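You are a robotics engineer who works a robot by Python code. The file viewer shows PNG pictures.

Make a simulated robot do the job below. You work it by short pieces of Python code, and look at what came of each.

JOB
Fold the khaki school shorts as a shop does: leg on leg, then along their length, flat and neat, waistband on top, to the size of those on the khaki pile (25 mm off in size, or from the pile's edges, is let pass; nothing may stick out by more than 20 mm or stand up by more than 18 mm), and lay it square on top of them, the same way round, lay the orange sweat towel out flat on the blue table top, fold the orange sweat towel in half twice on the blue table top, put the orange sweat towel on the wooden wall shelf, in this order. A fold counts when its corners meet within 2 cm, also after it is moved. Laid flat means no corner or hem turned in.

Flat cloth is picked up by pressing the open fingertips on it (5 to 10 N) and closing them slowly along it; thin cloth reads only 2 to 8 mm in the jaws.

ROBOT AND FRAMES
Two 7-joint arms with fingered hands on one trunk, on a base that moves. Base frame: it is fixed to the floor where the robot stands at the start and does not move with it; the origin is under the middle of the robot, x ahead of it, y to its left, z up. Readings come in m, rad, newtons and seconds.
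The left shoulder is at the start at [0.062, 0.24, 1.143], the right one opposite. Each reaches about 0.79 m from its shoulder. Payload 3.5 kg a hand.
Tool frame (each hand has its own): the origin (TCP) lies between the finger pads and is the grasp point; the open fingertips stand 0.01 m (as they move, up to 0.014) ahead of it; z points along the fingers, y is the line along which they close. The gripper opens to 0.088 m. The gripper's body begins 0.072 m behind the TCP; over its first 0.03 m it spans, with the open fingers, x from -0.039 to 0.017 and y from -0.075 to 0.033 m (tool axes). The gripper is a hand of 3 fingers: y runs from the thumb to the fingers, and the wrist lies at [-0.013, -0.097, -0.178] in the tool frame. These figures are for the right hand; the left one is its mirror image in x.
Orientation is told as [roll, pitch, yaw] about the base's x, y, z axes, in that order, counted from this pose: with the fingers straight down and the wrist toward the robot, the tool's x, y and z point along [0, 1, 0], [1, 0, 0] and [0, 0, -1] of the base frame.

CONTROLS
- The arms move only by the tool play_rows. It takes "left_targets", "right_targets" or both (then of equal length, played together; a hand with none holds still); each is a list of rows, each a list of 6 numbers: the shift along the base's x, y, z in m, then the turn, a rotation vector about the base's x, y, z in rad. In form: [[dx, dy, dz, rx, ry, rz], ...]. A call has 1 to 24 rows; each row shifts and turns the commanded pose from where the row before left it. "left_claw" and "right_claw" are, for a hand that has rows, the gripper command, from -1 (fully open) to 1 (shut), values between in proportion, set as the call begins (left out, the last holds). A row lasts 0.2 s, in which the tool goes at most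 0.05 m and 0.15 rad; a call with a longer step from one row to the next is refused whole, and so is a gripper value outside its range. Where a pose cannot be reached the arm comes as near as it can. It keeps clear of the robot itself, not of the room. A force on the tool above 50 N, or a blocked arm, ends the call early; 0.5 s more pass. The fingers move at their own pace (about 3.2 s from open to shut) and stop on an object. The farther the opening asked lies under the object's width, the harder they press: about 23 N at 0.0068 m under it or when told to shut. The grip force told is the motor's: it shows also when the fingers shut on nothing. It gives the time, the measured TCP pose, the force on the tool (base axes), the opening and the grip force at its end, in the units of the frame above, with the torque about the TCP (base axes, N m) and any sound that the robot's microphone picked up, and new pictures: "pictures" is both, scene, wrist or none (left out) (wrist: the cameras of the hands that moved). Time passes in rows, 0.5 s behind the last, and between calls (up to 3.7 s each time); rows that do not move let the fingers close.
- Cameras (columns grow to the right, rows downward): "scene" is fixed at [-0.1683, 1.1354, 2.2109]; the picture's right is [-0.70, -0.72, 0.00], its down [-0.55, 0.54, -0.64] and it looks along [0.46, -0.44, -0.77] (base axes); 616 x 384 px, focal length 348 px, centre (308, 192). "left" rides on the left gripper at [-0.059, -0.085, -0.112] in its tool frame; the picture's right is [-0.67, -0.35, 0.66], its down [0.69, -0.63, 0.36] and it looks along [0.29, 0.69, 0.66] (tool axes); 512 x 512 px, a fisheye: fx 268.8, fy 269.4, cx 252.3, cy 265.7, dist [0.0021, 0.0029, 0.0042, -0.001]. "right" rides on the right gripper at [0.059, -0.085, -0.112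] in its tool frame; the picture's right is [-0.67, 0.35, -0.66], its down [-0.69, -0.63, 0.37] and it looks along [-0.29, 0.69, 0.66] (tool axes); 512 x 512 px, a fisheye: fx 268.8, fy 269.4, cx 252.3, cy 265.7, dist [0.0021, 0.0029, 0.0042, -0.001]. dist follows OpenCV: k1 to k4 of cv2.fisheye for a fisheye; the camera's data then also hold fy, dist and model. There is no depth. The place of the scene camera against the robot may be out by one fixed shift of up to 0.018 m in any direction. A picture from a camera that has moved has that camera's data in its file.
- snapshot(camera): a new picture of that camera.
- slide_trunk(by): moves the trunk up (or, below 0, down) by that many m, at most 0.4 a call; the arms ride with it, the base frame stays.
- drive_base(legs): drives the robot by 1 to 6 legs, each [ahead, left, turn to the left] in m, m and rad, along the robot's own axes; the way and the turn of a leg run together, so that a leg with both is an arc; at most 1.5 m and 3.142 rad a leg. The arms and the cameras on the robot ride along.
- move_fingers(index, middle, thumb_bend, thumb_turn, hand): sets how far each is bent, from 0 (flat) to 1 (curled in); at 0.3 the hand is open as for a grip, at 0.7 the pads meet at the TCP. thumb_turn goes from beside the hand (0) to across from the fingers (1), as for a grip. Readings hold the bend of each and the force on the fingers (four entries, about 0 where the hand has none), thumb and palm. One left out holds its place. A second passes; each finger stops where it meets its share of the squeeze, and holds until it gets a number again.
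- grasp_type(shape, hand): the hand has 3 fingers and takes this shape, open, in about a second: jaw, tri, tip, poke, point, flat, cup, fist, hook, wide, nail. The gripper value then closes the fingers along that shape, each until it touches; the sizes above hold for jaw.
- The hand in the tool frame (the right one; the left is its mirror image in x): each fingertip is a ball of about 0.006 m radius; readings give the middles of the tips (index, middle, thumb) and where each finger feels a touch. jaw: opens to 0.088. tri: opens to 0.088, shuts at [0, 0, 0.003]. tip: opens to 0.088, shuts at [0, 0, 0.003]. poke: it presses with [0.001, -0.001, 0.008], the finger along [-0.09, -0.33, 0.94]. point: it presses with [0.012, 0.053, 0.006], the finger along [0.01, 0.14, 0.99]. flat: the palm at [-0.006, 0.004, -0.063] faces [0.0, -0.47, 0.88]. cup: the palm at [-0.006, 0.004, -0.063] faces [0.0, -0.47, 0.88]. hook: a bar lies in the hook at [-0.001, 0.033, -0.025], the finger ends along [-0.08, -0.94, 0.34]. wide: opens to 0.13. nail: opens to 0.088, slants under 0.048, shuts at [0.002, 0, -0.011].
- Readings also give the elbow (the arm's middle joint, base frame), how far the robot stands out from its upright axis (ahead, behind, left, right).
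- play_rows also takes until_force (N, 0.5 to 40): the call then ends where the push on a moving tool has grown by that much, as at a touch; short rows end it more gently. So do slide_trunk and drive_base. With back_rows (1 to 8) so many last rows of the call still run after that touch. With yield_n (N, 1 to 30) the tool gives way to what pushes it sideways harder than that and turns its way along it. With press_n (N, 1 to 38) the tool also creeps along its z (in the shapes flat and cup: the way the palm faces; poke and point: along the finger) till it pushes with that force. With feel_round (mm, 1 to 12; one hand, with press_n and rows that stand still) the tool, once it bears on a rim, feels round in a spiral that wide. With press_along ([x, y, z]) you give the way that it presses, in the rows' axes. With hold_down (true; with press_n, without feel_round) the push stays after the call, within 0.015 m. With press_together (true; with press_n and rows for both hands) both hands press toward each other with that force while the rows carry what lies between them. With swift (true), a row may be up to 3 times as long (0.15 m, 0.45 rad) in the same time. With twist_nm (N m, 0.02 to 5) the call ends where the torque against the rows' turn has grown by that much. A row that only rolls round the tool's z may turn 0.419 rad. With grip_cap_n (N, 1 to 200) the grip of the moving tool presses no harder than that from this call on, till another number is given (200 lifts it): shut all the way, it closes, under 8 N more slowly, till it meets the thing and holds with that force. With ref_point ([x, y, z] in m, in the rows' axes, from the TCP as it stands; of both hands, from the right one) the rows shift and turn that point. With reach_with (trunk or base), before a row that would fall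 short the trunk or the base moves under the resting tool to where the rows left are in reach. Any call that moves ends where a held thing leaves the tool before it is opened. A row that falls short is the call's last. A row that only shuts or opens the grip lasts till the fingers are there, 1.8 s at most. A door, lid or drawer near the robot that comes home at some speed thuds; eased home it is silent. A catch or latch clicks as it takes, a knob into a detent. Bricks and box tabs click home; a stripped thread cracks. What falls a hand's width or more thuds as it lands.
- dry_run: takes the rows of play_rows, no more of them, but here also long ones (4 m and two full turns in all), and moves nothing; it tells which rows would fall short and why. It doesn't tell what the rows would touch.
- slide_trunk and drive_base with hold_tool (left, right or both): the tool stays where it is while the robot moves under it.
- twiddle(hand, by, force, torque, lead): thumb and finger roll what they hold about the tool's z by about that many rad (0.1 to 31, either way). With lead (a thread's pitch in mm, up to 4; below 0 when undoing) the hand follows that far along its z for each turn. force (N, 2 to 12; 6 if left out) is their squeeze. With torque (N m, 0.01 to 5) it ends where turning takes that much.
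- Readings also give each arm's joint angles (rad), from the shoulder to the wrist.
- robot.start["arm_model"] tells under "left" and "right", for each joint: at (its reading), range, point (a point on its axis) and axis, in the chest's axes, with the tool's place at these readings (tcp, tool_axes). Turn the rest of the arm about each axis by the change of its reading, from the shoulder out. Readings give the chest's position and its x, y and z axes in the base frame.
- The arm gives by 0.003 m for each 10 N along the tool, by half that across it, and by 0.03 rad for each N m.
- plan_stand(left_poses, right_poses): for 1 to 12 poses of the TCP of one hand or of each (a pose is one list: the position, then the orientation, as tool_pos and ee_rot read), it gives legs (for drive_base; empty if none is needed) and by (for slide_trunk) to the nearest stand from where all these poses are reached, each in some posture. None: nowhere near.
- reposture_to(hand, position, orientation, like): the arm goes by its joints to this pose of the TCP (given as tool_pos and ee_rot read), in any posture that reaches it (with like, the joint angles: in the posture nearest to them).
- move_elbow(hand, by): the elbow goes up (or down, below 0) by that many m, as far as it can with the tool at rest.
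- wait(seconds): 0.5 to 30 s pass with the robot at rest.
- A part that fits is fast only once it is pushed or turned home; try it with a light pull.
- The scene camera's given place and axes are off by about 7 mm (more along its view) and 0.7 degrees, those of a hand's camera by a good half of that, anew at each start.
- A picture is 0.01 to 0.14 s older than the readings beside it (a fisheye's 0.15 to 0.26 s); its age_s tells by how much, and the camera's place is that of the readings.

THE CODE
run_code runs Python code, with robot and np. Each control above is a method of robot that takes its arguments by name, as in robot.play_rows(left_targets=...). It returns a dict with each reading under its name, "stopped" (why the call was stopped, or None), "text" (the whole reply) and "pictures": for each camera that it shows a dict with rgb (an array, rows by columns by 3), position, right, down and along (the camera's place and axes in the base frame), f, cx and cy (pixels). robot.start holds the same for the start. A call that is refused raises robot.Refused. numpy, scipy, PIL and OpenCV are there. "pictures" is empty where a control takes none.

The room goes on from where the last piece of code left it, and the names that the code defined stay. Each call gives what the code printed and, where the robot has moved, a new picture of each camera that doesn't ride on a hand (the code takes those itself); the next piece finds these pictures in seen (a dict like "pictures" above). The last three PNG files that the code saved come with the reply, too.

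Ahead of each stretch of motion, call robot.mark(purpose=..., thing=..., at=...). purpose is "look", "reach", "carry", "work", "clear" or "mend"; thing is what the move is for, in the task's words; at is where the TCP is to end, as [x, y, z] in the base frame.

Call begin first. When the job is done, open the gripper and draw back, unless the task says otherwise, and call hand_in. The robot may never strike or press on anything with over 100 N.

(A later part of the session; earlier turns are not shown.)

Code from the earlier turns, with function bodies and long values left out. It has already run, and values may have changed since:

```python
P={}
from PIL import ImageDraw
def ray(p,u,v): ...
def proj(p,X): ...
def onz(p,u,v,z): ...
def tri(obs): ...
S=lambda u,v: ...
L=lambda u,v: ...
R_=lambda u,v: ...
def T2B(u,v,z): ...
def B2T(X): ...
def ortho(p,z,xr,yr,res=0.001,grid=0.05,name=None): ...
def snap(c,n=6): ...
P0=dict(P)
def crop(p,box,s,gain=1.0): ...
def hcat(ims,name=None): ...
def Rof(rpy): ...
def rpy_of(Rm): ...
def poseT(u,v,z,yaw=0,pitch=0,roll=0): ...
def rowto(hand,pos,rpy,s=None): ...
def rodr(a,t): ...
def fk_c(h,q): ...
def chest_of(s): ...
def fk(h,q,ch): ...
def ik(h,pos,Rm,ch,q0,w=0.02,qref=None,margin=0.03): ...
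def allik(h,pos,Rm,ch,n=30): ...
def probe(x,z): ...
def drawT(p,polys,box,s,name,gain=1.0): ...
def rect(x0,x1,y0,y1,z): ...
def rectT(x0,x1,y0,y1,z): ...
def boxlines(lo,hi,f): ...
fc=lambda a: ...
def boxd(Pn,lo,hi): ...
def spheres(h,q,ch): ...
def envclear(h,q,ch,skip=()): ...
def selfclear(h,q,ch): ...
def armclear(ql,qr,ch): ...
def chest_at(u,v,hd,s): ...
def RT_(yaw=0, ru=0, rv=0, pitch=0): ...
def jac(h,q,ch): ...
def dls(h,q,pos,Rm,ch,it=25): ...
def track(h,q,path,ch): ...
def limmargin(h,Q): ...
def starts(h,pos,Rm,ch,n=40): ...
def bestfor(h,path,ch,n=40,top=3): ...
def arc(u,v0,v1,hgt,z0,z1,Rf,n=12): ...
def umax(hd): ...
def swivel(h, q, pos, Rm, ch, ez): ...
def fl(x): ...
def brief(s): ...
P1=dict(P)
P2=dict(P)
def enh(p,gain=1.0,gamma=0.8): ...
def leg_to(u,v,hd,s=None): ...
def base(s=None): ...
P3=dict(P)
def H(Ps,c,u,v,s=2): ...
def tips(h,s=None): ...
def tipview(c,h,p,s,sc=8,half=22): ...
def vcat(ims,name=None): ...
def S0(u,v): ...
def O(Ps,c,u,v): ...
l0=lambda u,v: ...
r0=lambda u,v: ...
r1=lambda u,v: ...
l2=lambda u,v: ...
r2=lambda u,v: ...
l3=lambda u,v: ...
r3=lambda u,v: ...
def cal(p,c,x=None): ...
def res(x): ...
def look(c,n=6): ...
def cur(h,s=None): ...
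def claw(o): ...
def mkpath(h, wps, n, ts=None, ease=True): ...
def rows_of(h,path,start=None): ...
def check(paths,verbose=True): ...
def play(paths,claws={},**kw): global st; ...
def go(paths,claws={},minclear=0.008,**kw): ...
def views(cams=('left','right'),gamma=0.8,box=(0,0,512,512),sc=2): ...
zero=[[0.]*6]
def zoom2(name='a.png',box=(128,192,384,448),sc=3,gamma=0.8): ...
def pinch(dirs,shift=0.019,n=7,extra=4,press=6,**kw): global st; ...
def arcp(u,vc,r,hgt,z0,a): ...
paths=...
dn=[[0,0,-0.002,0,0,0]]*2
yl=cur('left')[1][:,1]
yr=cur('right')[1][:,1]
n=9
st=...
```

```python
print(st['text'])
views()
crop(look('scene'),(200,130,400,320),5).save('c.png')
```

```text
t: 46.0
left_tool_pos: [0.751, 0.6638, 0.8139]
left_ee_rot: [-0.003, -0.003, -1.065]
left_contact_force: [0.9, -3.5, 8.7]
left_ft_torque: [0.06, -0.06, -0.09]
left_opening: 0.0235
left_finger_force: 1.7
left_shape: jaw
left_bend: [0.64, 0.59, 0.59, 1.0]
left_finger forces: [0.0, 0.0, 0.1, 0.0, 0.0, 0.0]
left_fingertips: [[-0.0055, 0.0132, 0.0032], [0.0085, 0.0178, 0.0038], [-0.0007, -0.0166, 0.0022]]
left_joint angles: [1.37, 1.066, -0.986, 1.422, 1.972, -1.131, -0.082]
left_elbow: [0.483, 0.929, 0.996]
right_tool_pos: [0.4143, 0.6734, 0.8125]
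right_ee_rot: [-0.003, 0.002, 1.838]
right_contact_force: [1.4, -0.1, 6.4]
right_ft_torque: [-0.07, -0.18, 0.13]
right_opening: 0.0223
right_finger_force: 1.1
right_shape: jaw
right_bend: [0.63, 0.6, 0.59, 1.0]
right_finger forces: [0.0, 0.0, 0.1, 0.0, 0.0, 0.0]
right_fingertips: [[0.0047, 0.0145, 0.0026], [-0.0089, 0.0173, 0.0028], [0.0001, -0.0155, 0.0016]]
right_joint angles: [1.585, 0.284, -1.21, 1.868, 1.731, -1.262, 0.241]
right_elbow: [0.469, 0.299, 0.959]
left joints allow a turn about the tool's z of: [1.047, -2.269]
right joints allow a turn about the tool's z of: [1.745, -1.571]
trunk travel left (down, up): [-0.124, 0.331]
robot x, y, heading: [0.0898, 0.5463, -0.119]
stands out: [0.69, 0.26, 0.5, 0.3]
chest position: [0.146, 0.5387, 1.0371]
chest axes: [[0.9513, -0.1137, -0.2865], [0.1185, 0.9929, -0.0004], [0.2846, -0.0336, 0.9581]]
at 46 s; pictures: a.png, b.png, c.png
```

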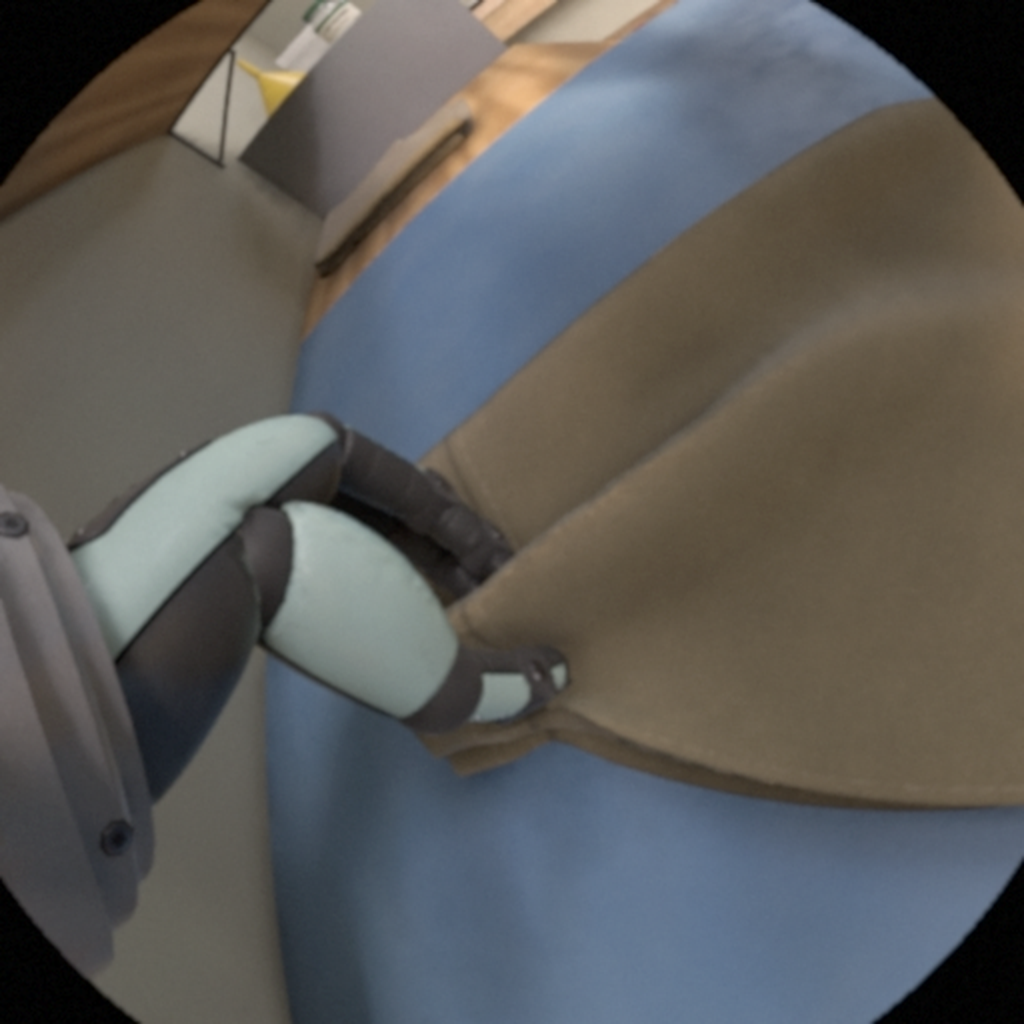

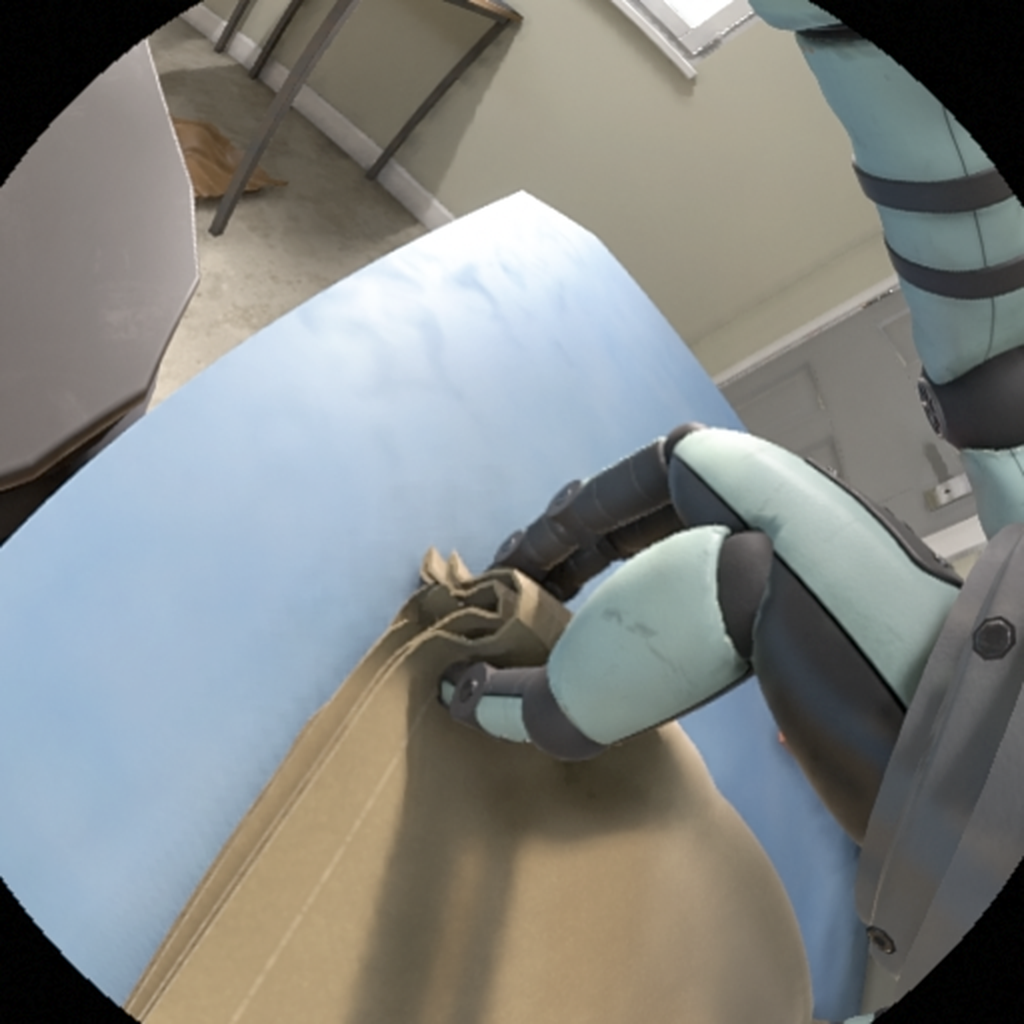

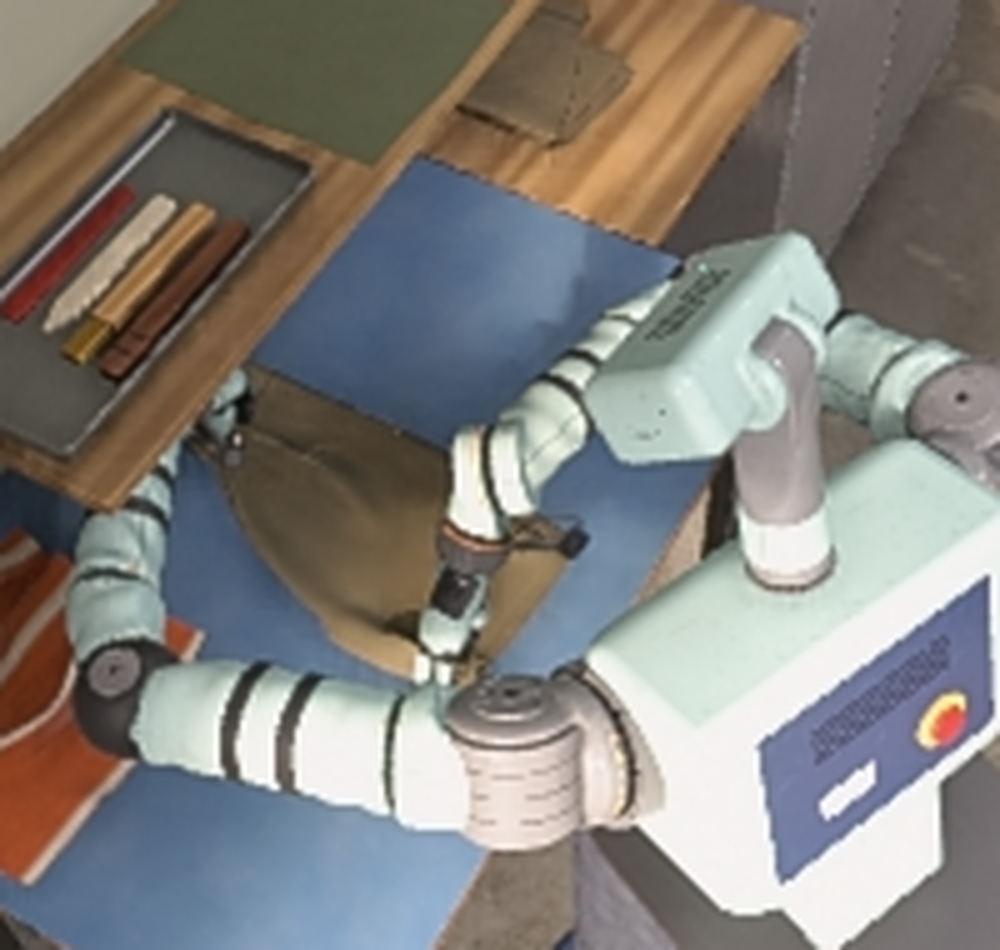

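```python
robot.mark(purpose='mend',thing='khaki school shorts: flatten the loops',at=fl(T2B(0.597,0.52,0.85)))
paths={'right':mkpath('right',[(T2B(0.597,0.519,0.852),RT_(88))],5),
       'left':mkpath('left',[(T2B(0.913,0.41,0.848),RT_(-78,ru=-5))],5)}
if go(paths,{'left':0.04,'right':0.04}):
    views()
    hcat([ortho(enh(P['right']),0.808,(0.5,1.0),(0.25,0.62),res=0.0006,grid=0.025),ortho(enh(P['left']),0.808,(0.5,1.0),(0.25,0.62),res=0.0006,grid=0.025),ortho(enh(look('scene')),0.81,(0.5,1.0),(0.25,0.62),res=0.0006,grid=0.025)],'c.png')
```

```text
right ikerr 0.0002 (0.067, 'hand-table') (0.093, 'wrist-trunk') lim 0.65 maxstep 0.010 0.001 qend [ 1.67  0.29 -1.16  1.87  1.83 -1.3   0.27] elbow [0.545 0.145 0.985]
left ikerr 0.0001 (0.027, 'wrist-shelf') (0.213, 'upper-trunk') lim 0.83 maxstep 0.009 0.022 qend [ 1.36  1.12 -0.93  1.47  2.03 -1.11 -0.1 ] elbow [0.736 0.754 1.004]
arms (0.129, 'Lupper-Rfing')
dry: ['every row is in reach']
t 47.6 stopped None
left T [0.9136 0.4116 0.8452] rot [-0.023, -0.084, -1.056] F [0.6, -1.0, -0.1] open 0.0403 grip 0.0 ff [0.0, 0.0, 0.1, 0.0, 0.0, 0.0] q [1.358, 1.124, -0.927, 1.48, 2.025, -1.107, -0.086] (0.027, 'wrist-shelf')
right T [0.5975 0.52   0.8501] rot [-0.003, 0.0, 1.836] F [0.2, 0.9, -0.6] open 0.0394 grip 0.1 ff [0.1, 0.0, 0.0, 0.0, 0.0, 0.1] q [1.672, 0.3, -1.162, 1.883, 1.819, -1.288, 0.284] (0.102, 'hand-table')
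  >> left joints allow a turn about the tool's z of: [1.222, -2.269]
  >> right joints allow a turn about the tool's z of: [1.571, -1.396]
at 48 s; pictures: scene, a.png, b.png, c.png
```

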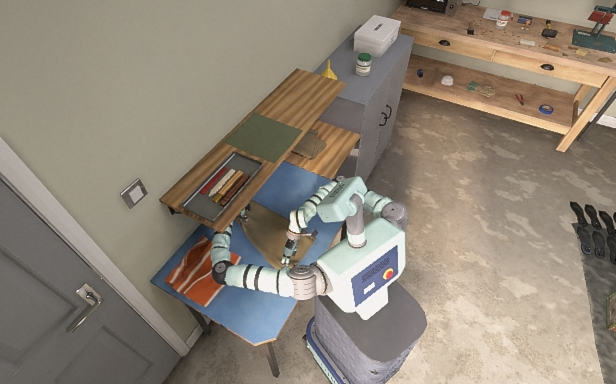

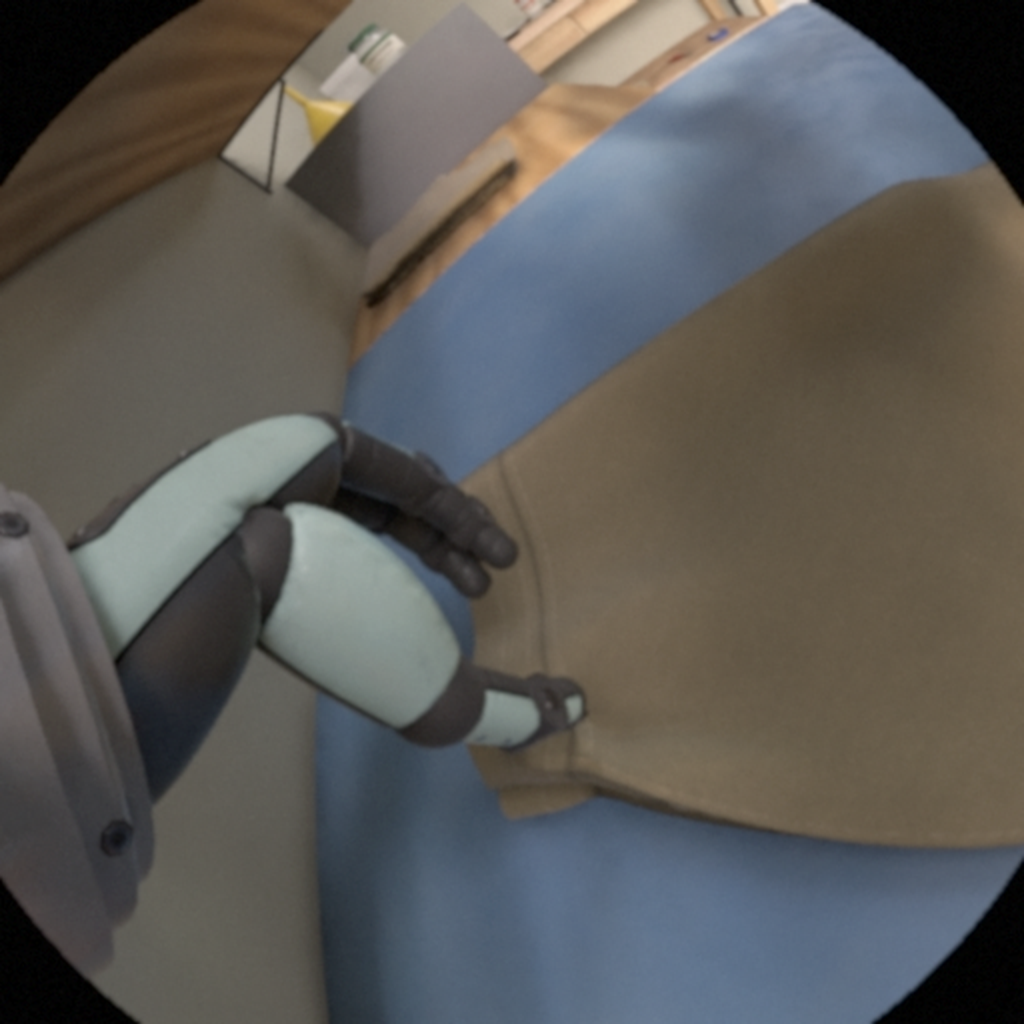

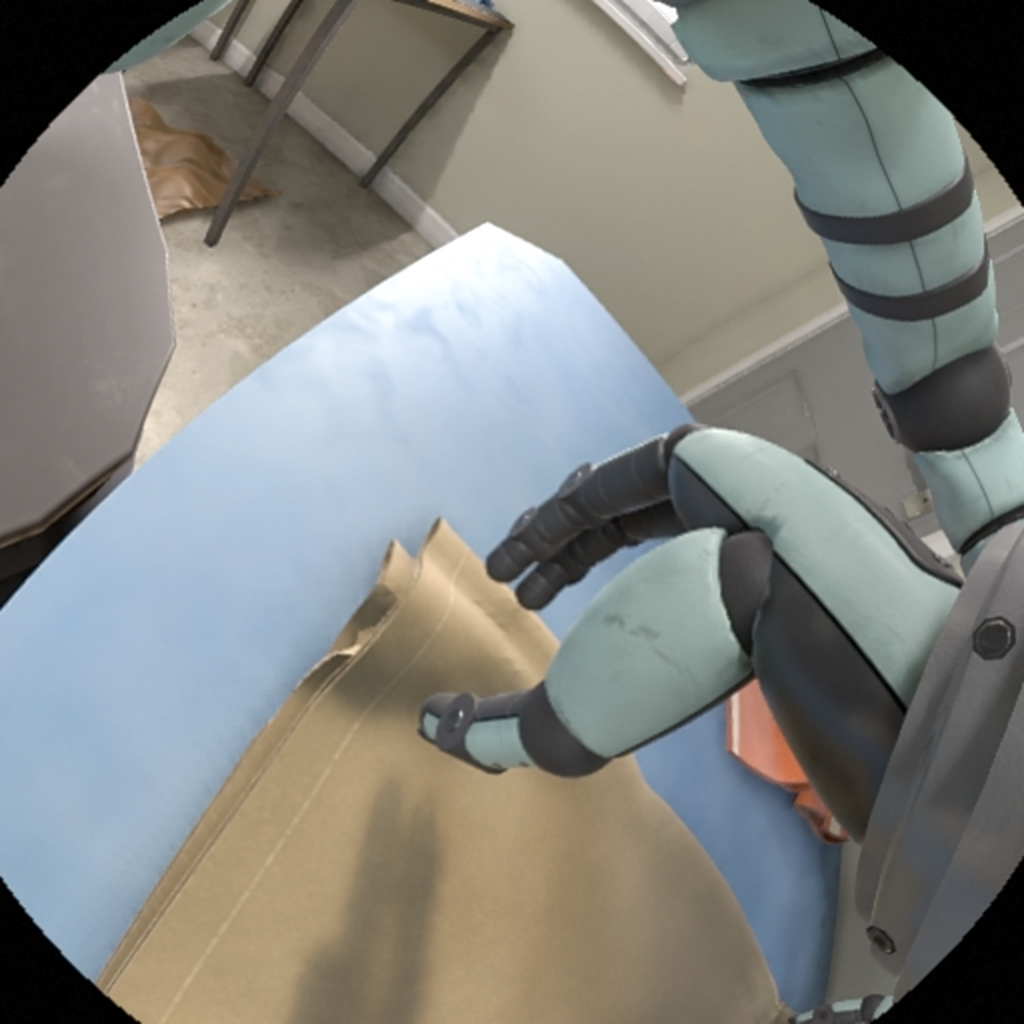

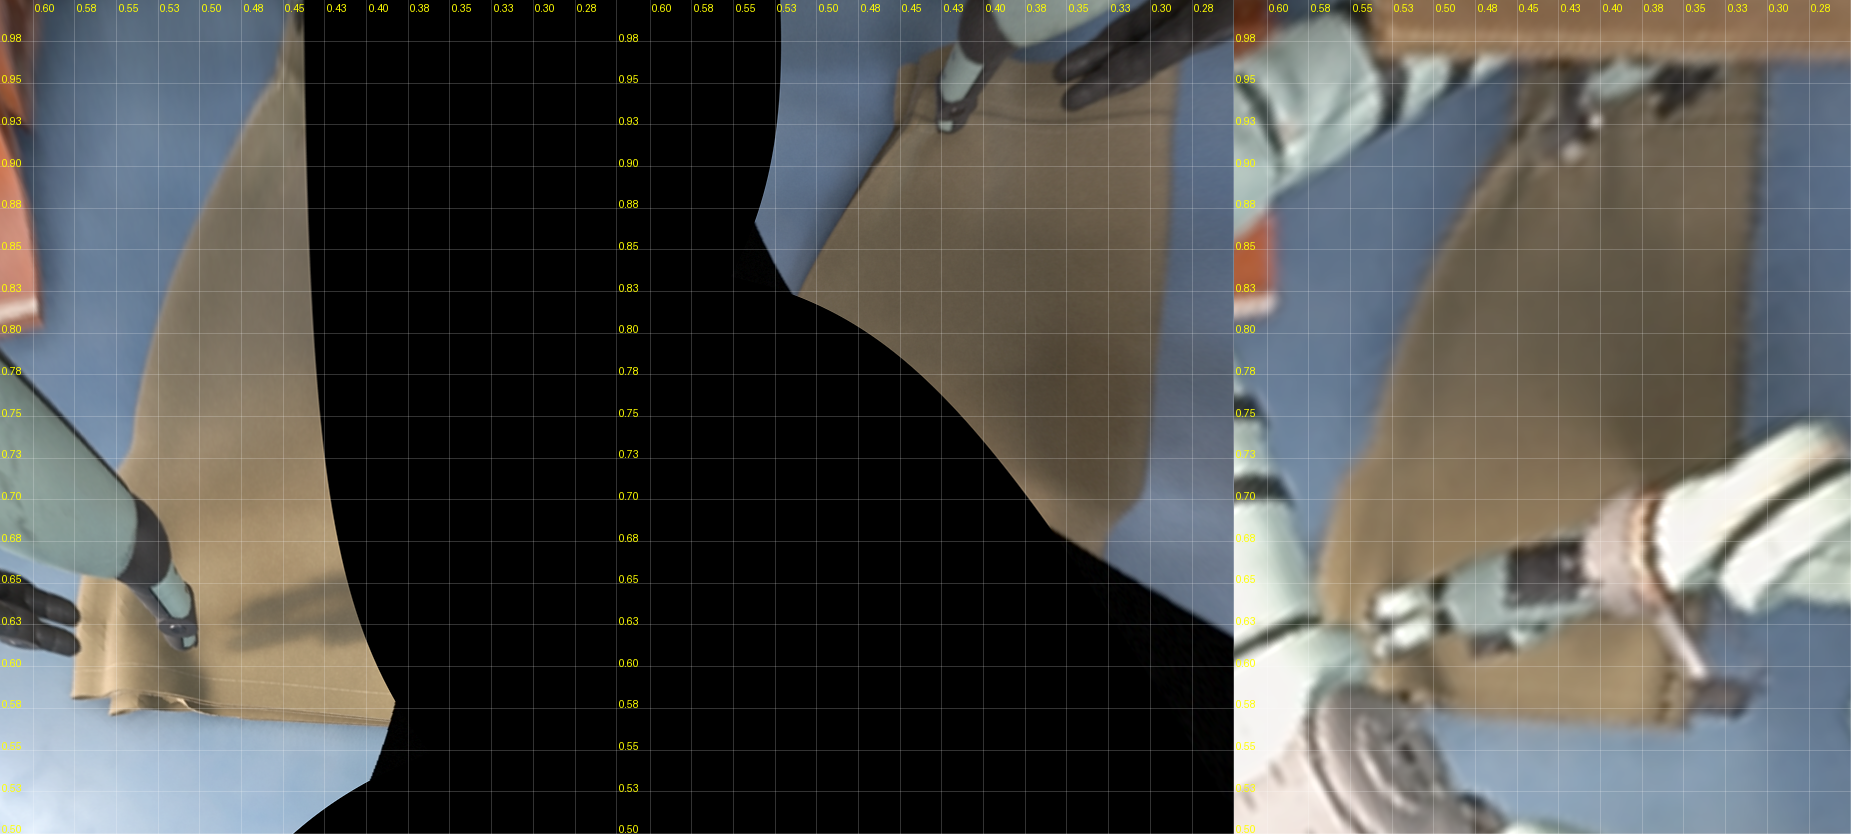

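```python
P5=dict(P); P5['scene']=look('scene',8)
def gridcrop(p,box,s,gain=1.0,gamma=0.8,step=10):
    im=crop(enh(p,gain,gamma),box,s); d=ImageDraw.Draw(im,'RGBA')
    for x in range((box[0]//step+1)*step,box[2],step): d.line([((x-box[0]+.5)*s,0),((x-box[0]+.5)*s,im.height)],fill=(0,255,255,45)); d.text(((x-box[0]+.5)*s+2,2),str(x),fill='yellow')
    for y in range((box[1]//step+1)*step,box[3],step): d.line([(0,(y-box[1]+.5)*s),(im.width,(y-box[1]+.5)*s)],fill=(0,255,255,45)); d.text((2,(y-box[1]+.5)*s+2),str(y),fill='yellow')
    return im
hcat([gridcrop(P1['right'],(175,145,270,240),9,1.3),gridcrop(P3['left'],(140,80,260,210),7,1.3)],'a.png')
hcat([gridcrop(P2['right'],(380,390,450,512),8,1.2),gridcrop(P0['scene'],(280,120,335,170),14,1.2),],'b.png')
crop(enh(P5['right']),(130,240,300,380),8).save('c.png')
```

```text
at 48 s; pictures: a.png, b.png, c.png
```

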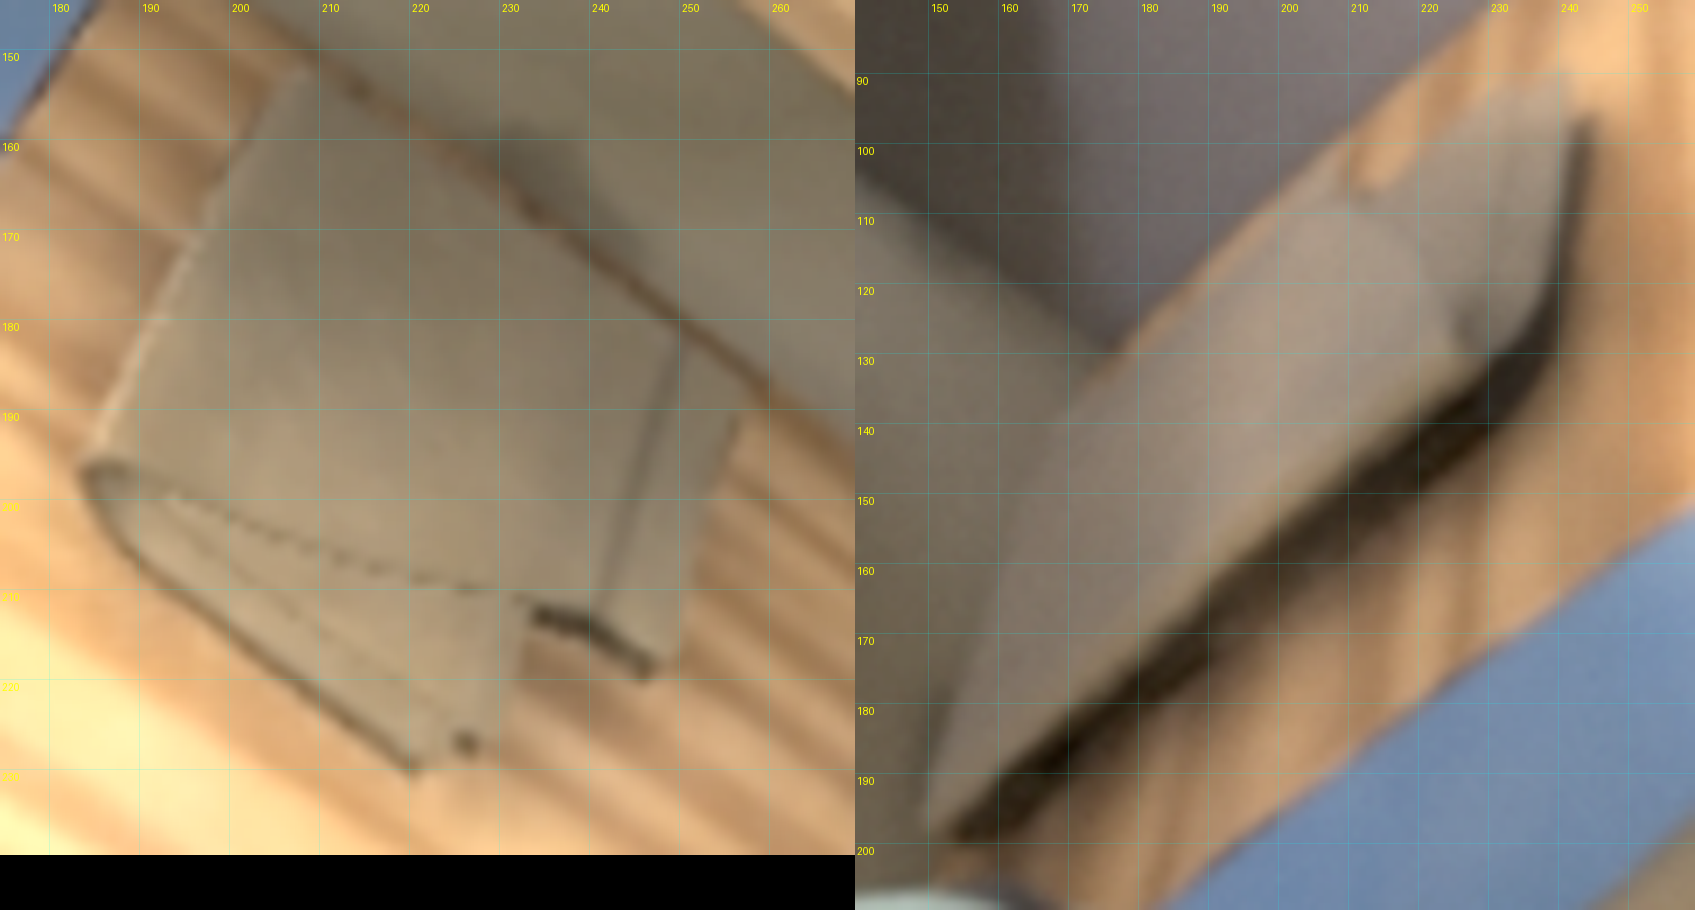

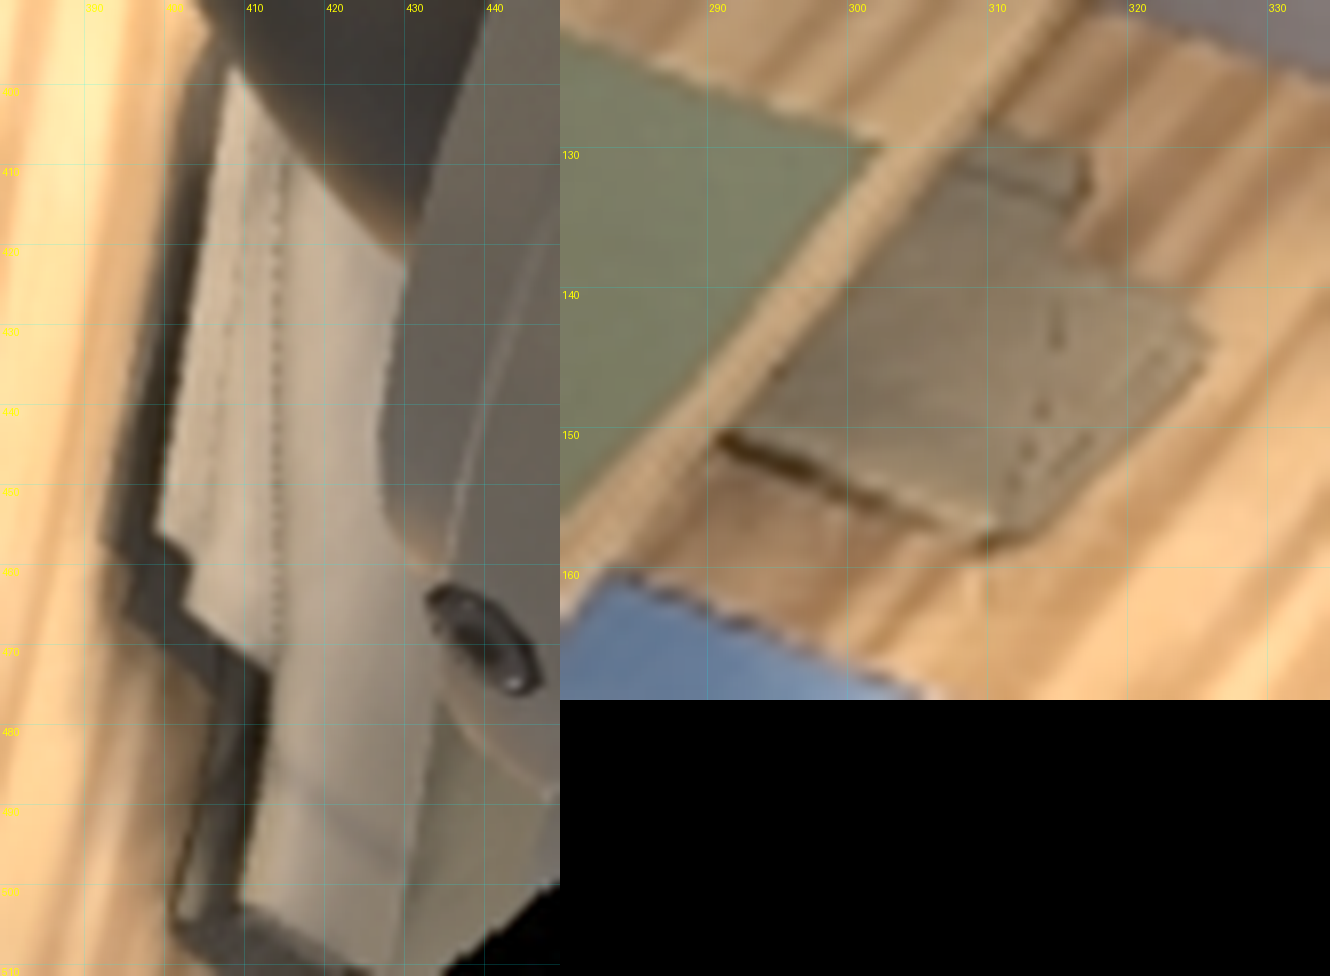

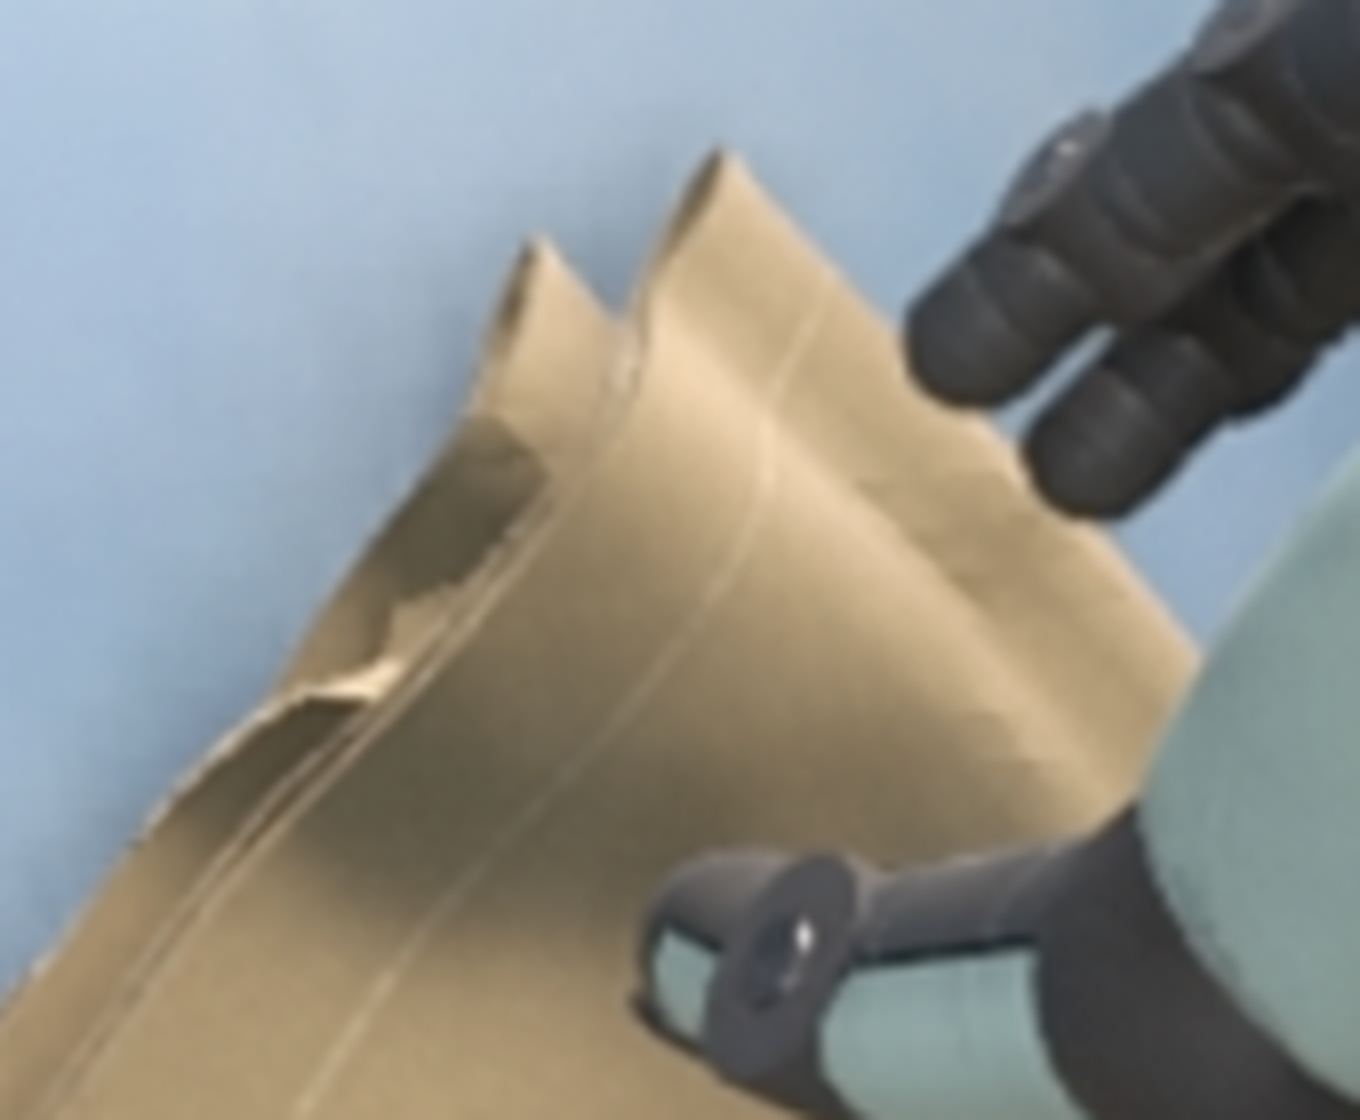

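```python
c0r=cal(P0['right'],'right'); c0l=cal(P0['left'],'left'); c1r=cal(P1['right'],'right'); c2r=cal(P2['right'],'right'); c3l=cal(P3['left'],'left'); c0s=cal(P0['scene'],'scene')
pp={'fold far':[(c1r,208,152.3),(c3l,149,197.5),(c0r,185,179.5)],
'hem outer':[(c1r,221,229.3),(c3l,243,96),(c2r,399,456),(c0s,325.5,146),(c0r,195.5,248.3)],
'hem 2':[(c1r,228,228),(c3l,241,89.5),(c2r,402.4,465),(c0s,326.3,143.7),(c0r,202,247)],
'waist near':[(c1r,248.3,218.5),(c2r,409.5,502),(c0s,317,130),(c0r,220.5,238),(c0l,362.5,140.5)],
'fold near':[(c1r,184,195),(c0s,309.5,157.8),(c3l,225.5,132),(c0r,163.5,220.5)],
'waist far':[(c1r,257.8,187),(c0r,229,212),(c0l,333.5,135.5)],
}
for k,o in pp.items():
    X,e=tri(o); print(k,B2T(X),np.round(e,4))
hcat([ortho(enh(p,1.3),0.826,(0.76,1.14),(-0.38,-0.04),res=0.0006,grid=0.02) for p in (c1r,c3l,c0l)],'a.png')
```

```text
fold far [ 1.0486 -0.0961  0.8308] [0.001  0.0015 0.0018]
hem outer [ 0.8127 -0.2382  0.8095] [0.0004 0.0027 0.0054 0.0057 0.0008]
hem 2 [ 0.8162 -0.2533  0.8199] [0.0047 0.0051 0.0046 0.0097 0.0066]
waist near [ 0.9022 -0.3123  0.8237] [0.0009 0.0019 0.0071 0.0005 0.004 ]
fold near [ 0.8347 -0.0927  0.8241] [0.0018 0.0015 0.0025 0.0032]
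waist far [ 1.008  -0.2961  0.8581] [0.0073 0.0043 0.0061]
at 48 s; pictures: a.png
```

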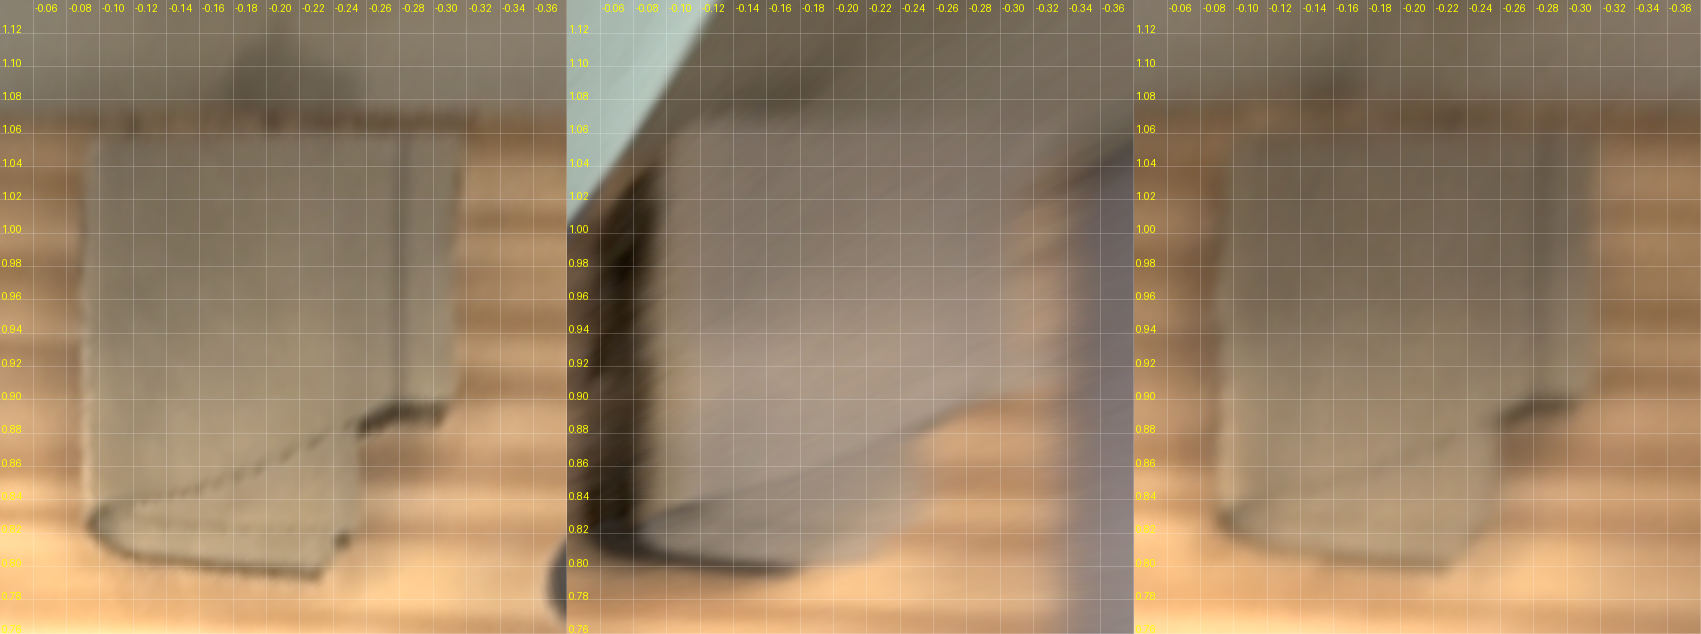

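```python
robot.mark(purpose='reach',thing='khaki school shorts, waistband',at=fl(T2B(0.945,0.385,0.815)))
RW=RT_(-4,pitch=3)
paths={'left':mkpath('left',[(T2B(0.93,0.40,0.846),RT_(-40,pitch=-6)),(T2B(0.945,0.385,0.842),RW)],17),
       'right':mkpath('right',[(T2B(0.60,0.42,0.885),RT_(70)),(T2B(0.62,0.28,0.90),RT_(35)),(T2B(0.62,0.17,0.90),RT_(-15))],17)}
if go(paths,{'left':0.05,'right':0.066}):
    views()
    hcat([ortho(enh(P['right']),0.808,(0.5,1.0),(0.25,0.62),res=0.0006,grid=0.025),ortho(enh(P['left']),0.808,(0.5,1.0),(0.25,0.62),res=0.0006,grid=0.025),ortho(enh(look('scene')),0.81,(0.5,1.0),(0.25,0.62),res=0.0006,grid=0.025)],'c.png')
```

```text
left ikerr 0.0003 (0.019, 'wrist-shelf') (0.189, 'upper-trunk') lim 0.84 maxstep 0.003 0.101 qend [ 1.63  0.91 -1.22  1.45  1.47 -1.63  1.79] elbow [0.755 0.672 1.032]
right ikerr 0.0003 (0.105, 'hand-table') (0.087, 'cam-trunk') lim 0.12 maxstep 0.030 0.162 qend [ 1.69  1.3  -1.17  2.39  1.59 -1.66  1.9 ] elbow [ 0.358 -0.052  1.086]
arms (0.137, 'Lupper-Rfing')
dry: ['every row is in reach']
Traceback (most recent call last):
  File "code45", line 6, in <module>
    if go(paths,{'left':0.05,'right':0.066}):
       ~~^^^^^^^^^^^^^^^^^^^^^^^^^^^^^^^^^^^
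  File "code23", line 47, in go
    play(paths,claws,**kw); return True
    ~~~~^^^^^^^^^^^^^^^^^^
  File "code23", line 43, in play
    st=robot.play_rows(**a); brief(st); return st
Refused: row 11 steps farther than a row can; nothing moved
at 48 s; pictures: scene
```

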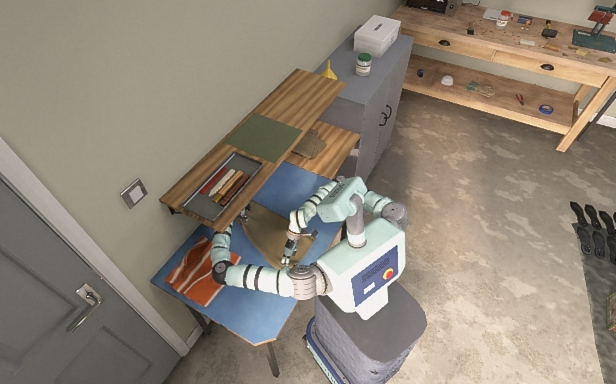

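```python
def ortho3(name='c.png',z=0.808,ur=(0.5,1.0),vr=(0.25,0.62),res=0.0006,grid=0.02,cams=('right','left','scene')):
    if 'scene' in cams: P['scene']=look('scene',4)
    return hcat([ortho(enh(P[c]),z,ur,vr,res=res,grid=grid) for c in cams],name)
paths={'left':mkpath('left',[(T2B(0.93,0.40,0.844),RT_(-40,pitch=-6)),(T2B(0.945,0.385,0.840),RW)],20),
       'right':mkpath('right',[(T2B(0.60,0.42,0.885),RT_(70)),(T2B(0.63,0.27,0.90),RT_(35)),(T2B(0.65,0.14,0.90),RT_(-12))],20)}
if go(paths,{'left':0.05,'right':0.066}):
    views(); ortho3()
```

```text
left ikerr 0.0003 (0.021, 'wrist-shelf') (0.189, 'upper-trunk') lim 0.83 maxstep 0.003 0.086 qend [ 1.62  0.91 -1.21  1.45  1.46 -1.63  1.79] elbow [0.755 0.672 1.03 ]
right ikerr 0.0003 (0.104, 'hand-table') (0.087, 'cam-trunk') lim 0.23 maxstep 0.027 0.128 qend [ 1.61  1.31 -1.12  2.25  1.56 -1.53  1.64] elbow [ 0.35  -0.057  1.076]
arms (0.136, 'Lupper-Rfing')
dry: ['every row is in reach']
t 52.7 stopped None
left T [0.9444 0.3832 0.8399] rot [0.003, 0.058, 0.232] F [-1.2, -0.3, 1.4] open 0.0484 grip 0.0 ff [0.0, 0.0, 0.0, 0.0, 0.0, 0.1] q [1.63, 0.911, -1.211, 1.45, 1.471, -1.646, 1.792] (0.018, 'wrist-shelf')
right T [0.6497 0.1393 0.9003] rot [0.002, -0.009, 0.101] F [1.2, 0.6, 0.4] open 0.0641 grip 0.1 ff [0.0, 0.0, 0.0, 0.0, 0.1, 0.0] q [1.606, 1.325, -1.103, 2.264, 1.562, -1.531, 1.632] (0.151, 'hand-table')
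  >> left joints allow a turn about the tool's z of: [1.92, -1.222]
  >> right joints allow a turn about the tool's z of: [1.745, -2.094]
at 53 s; pictures: scene, a.png, b.png, c.png
```

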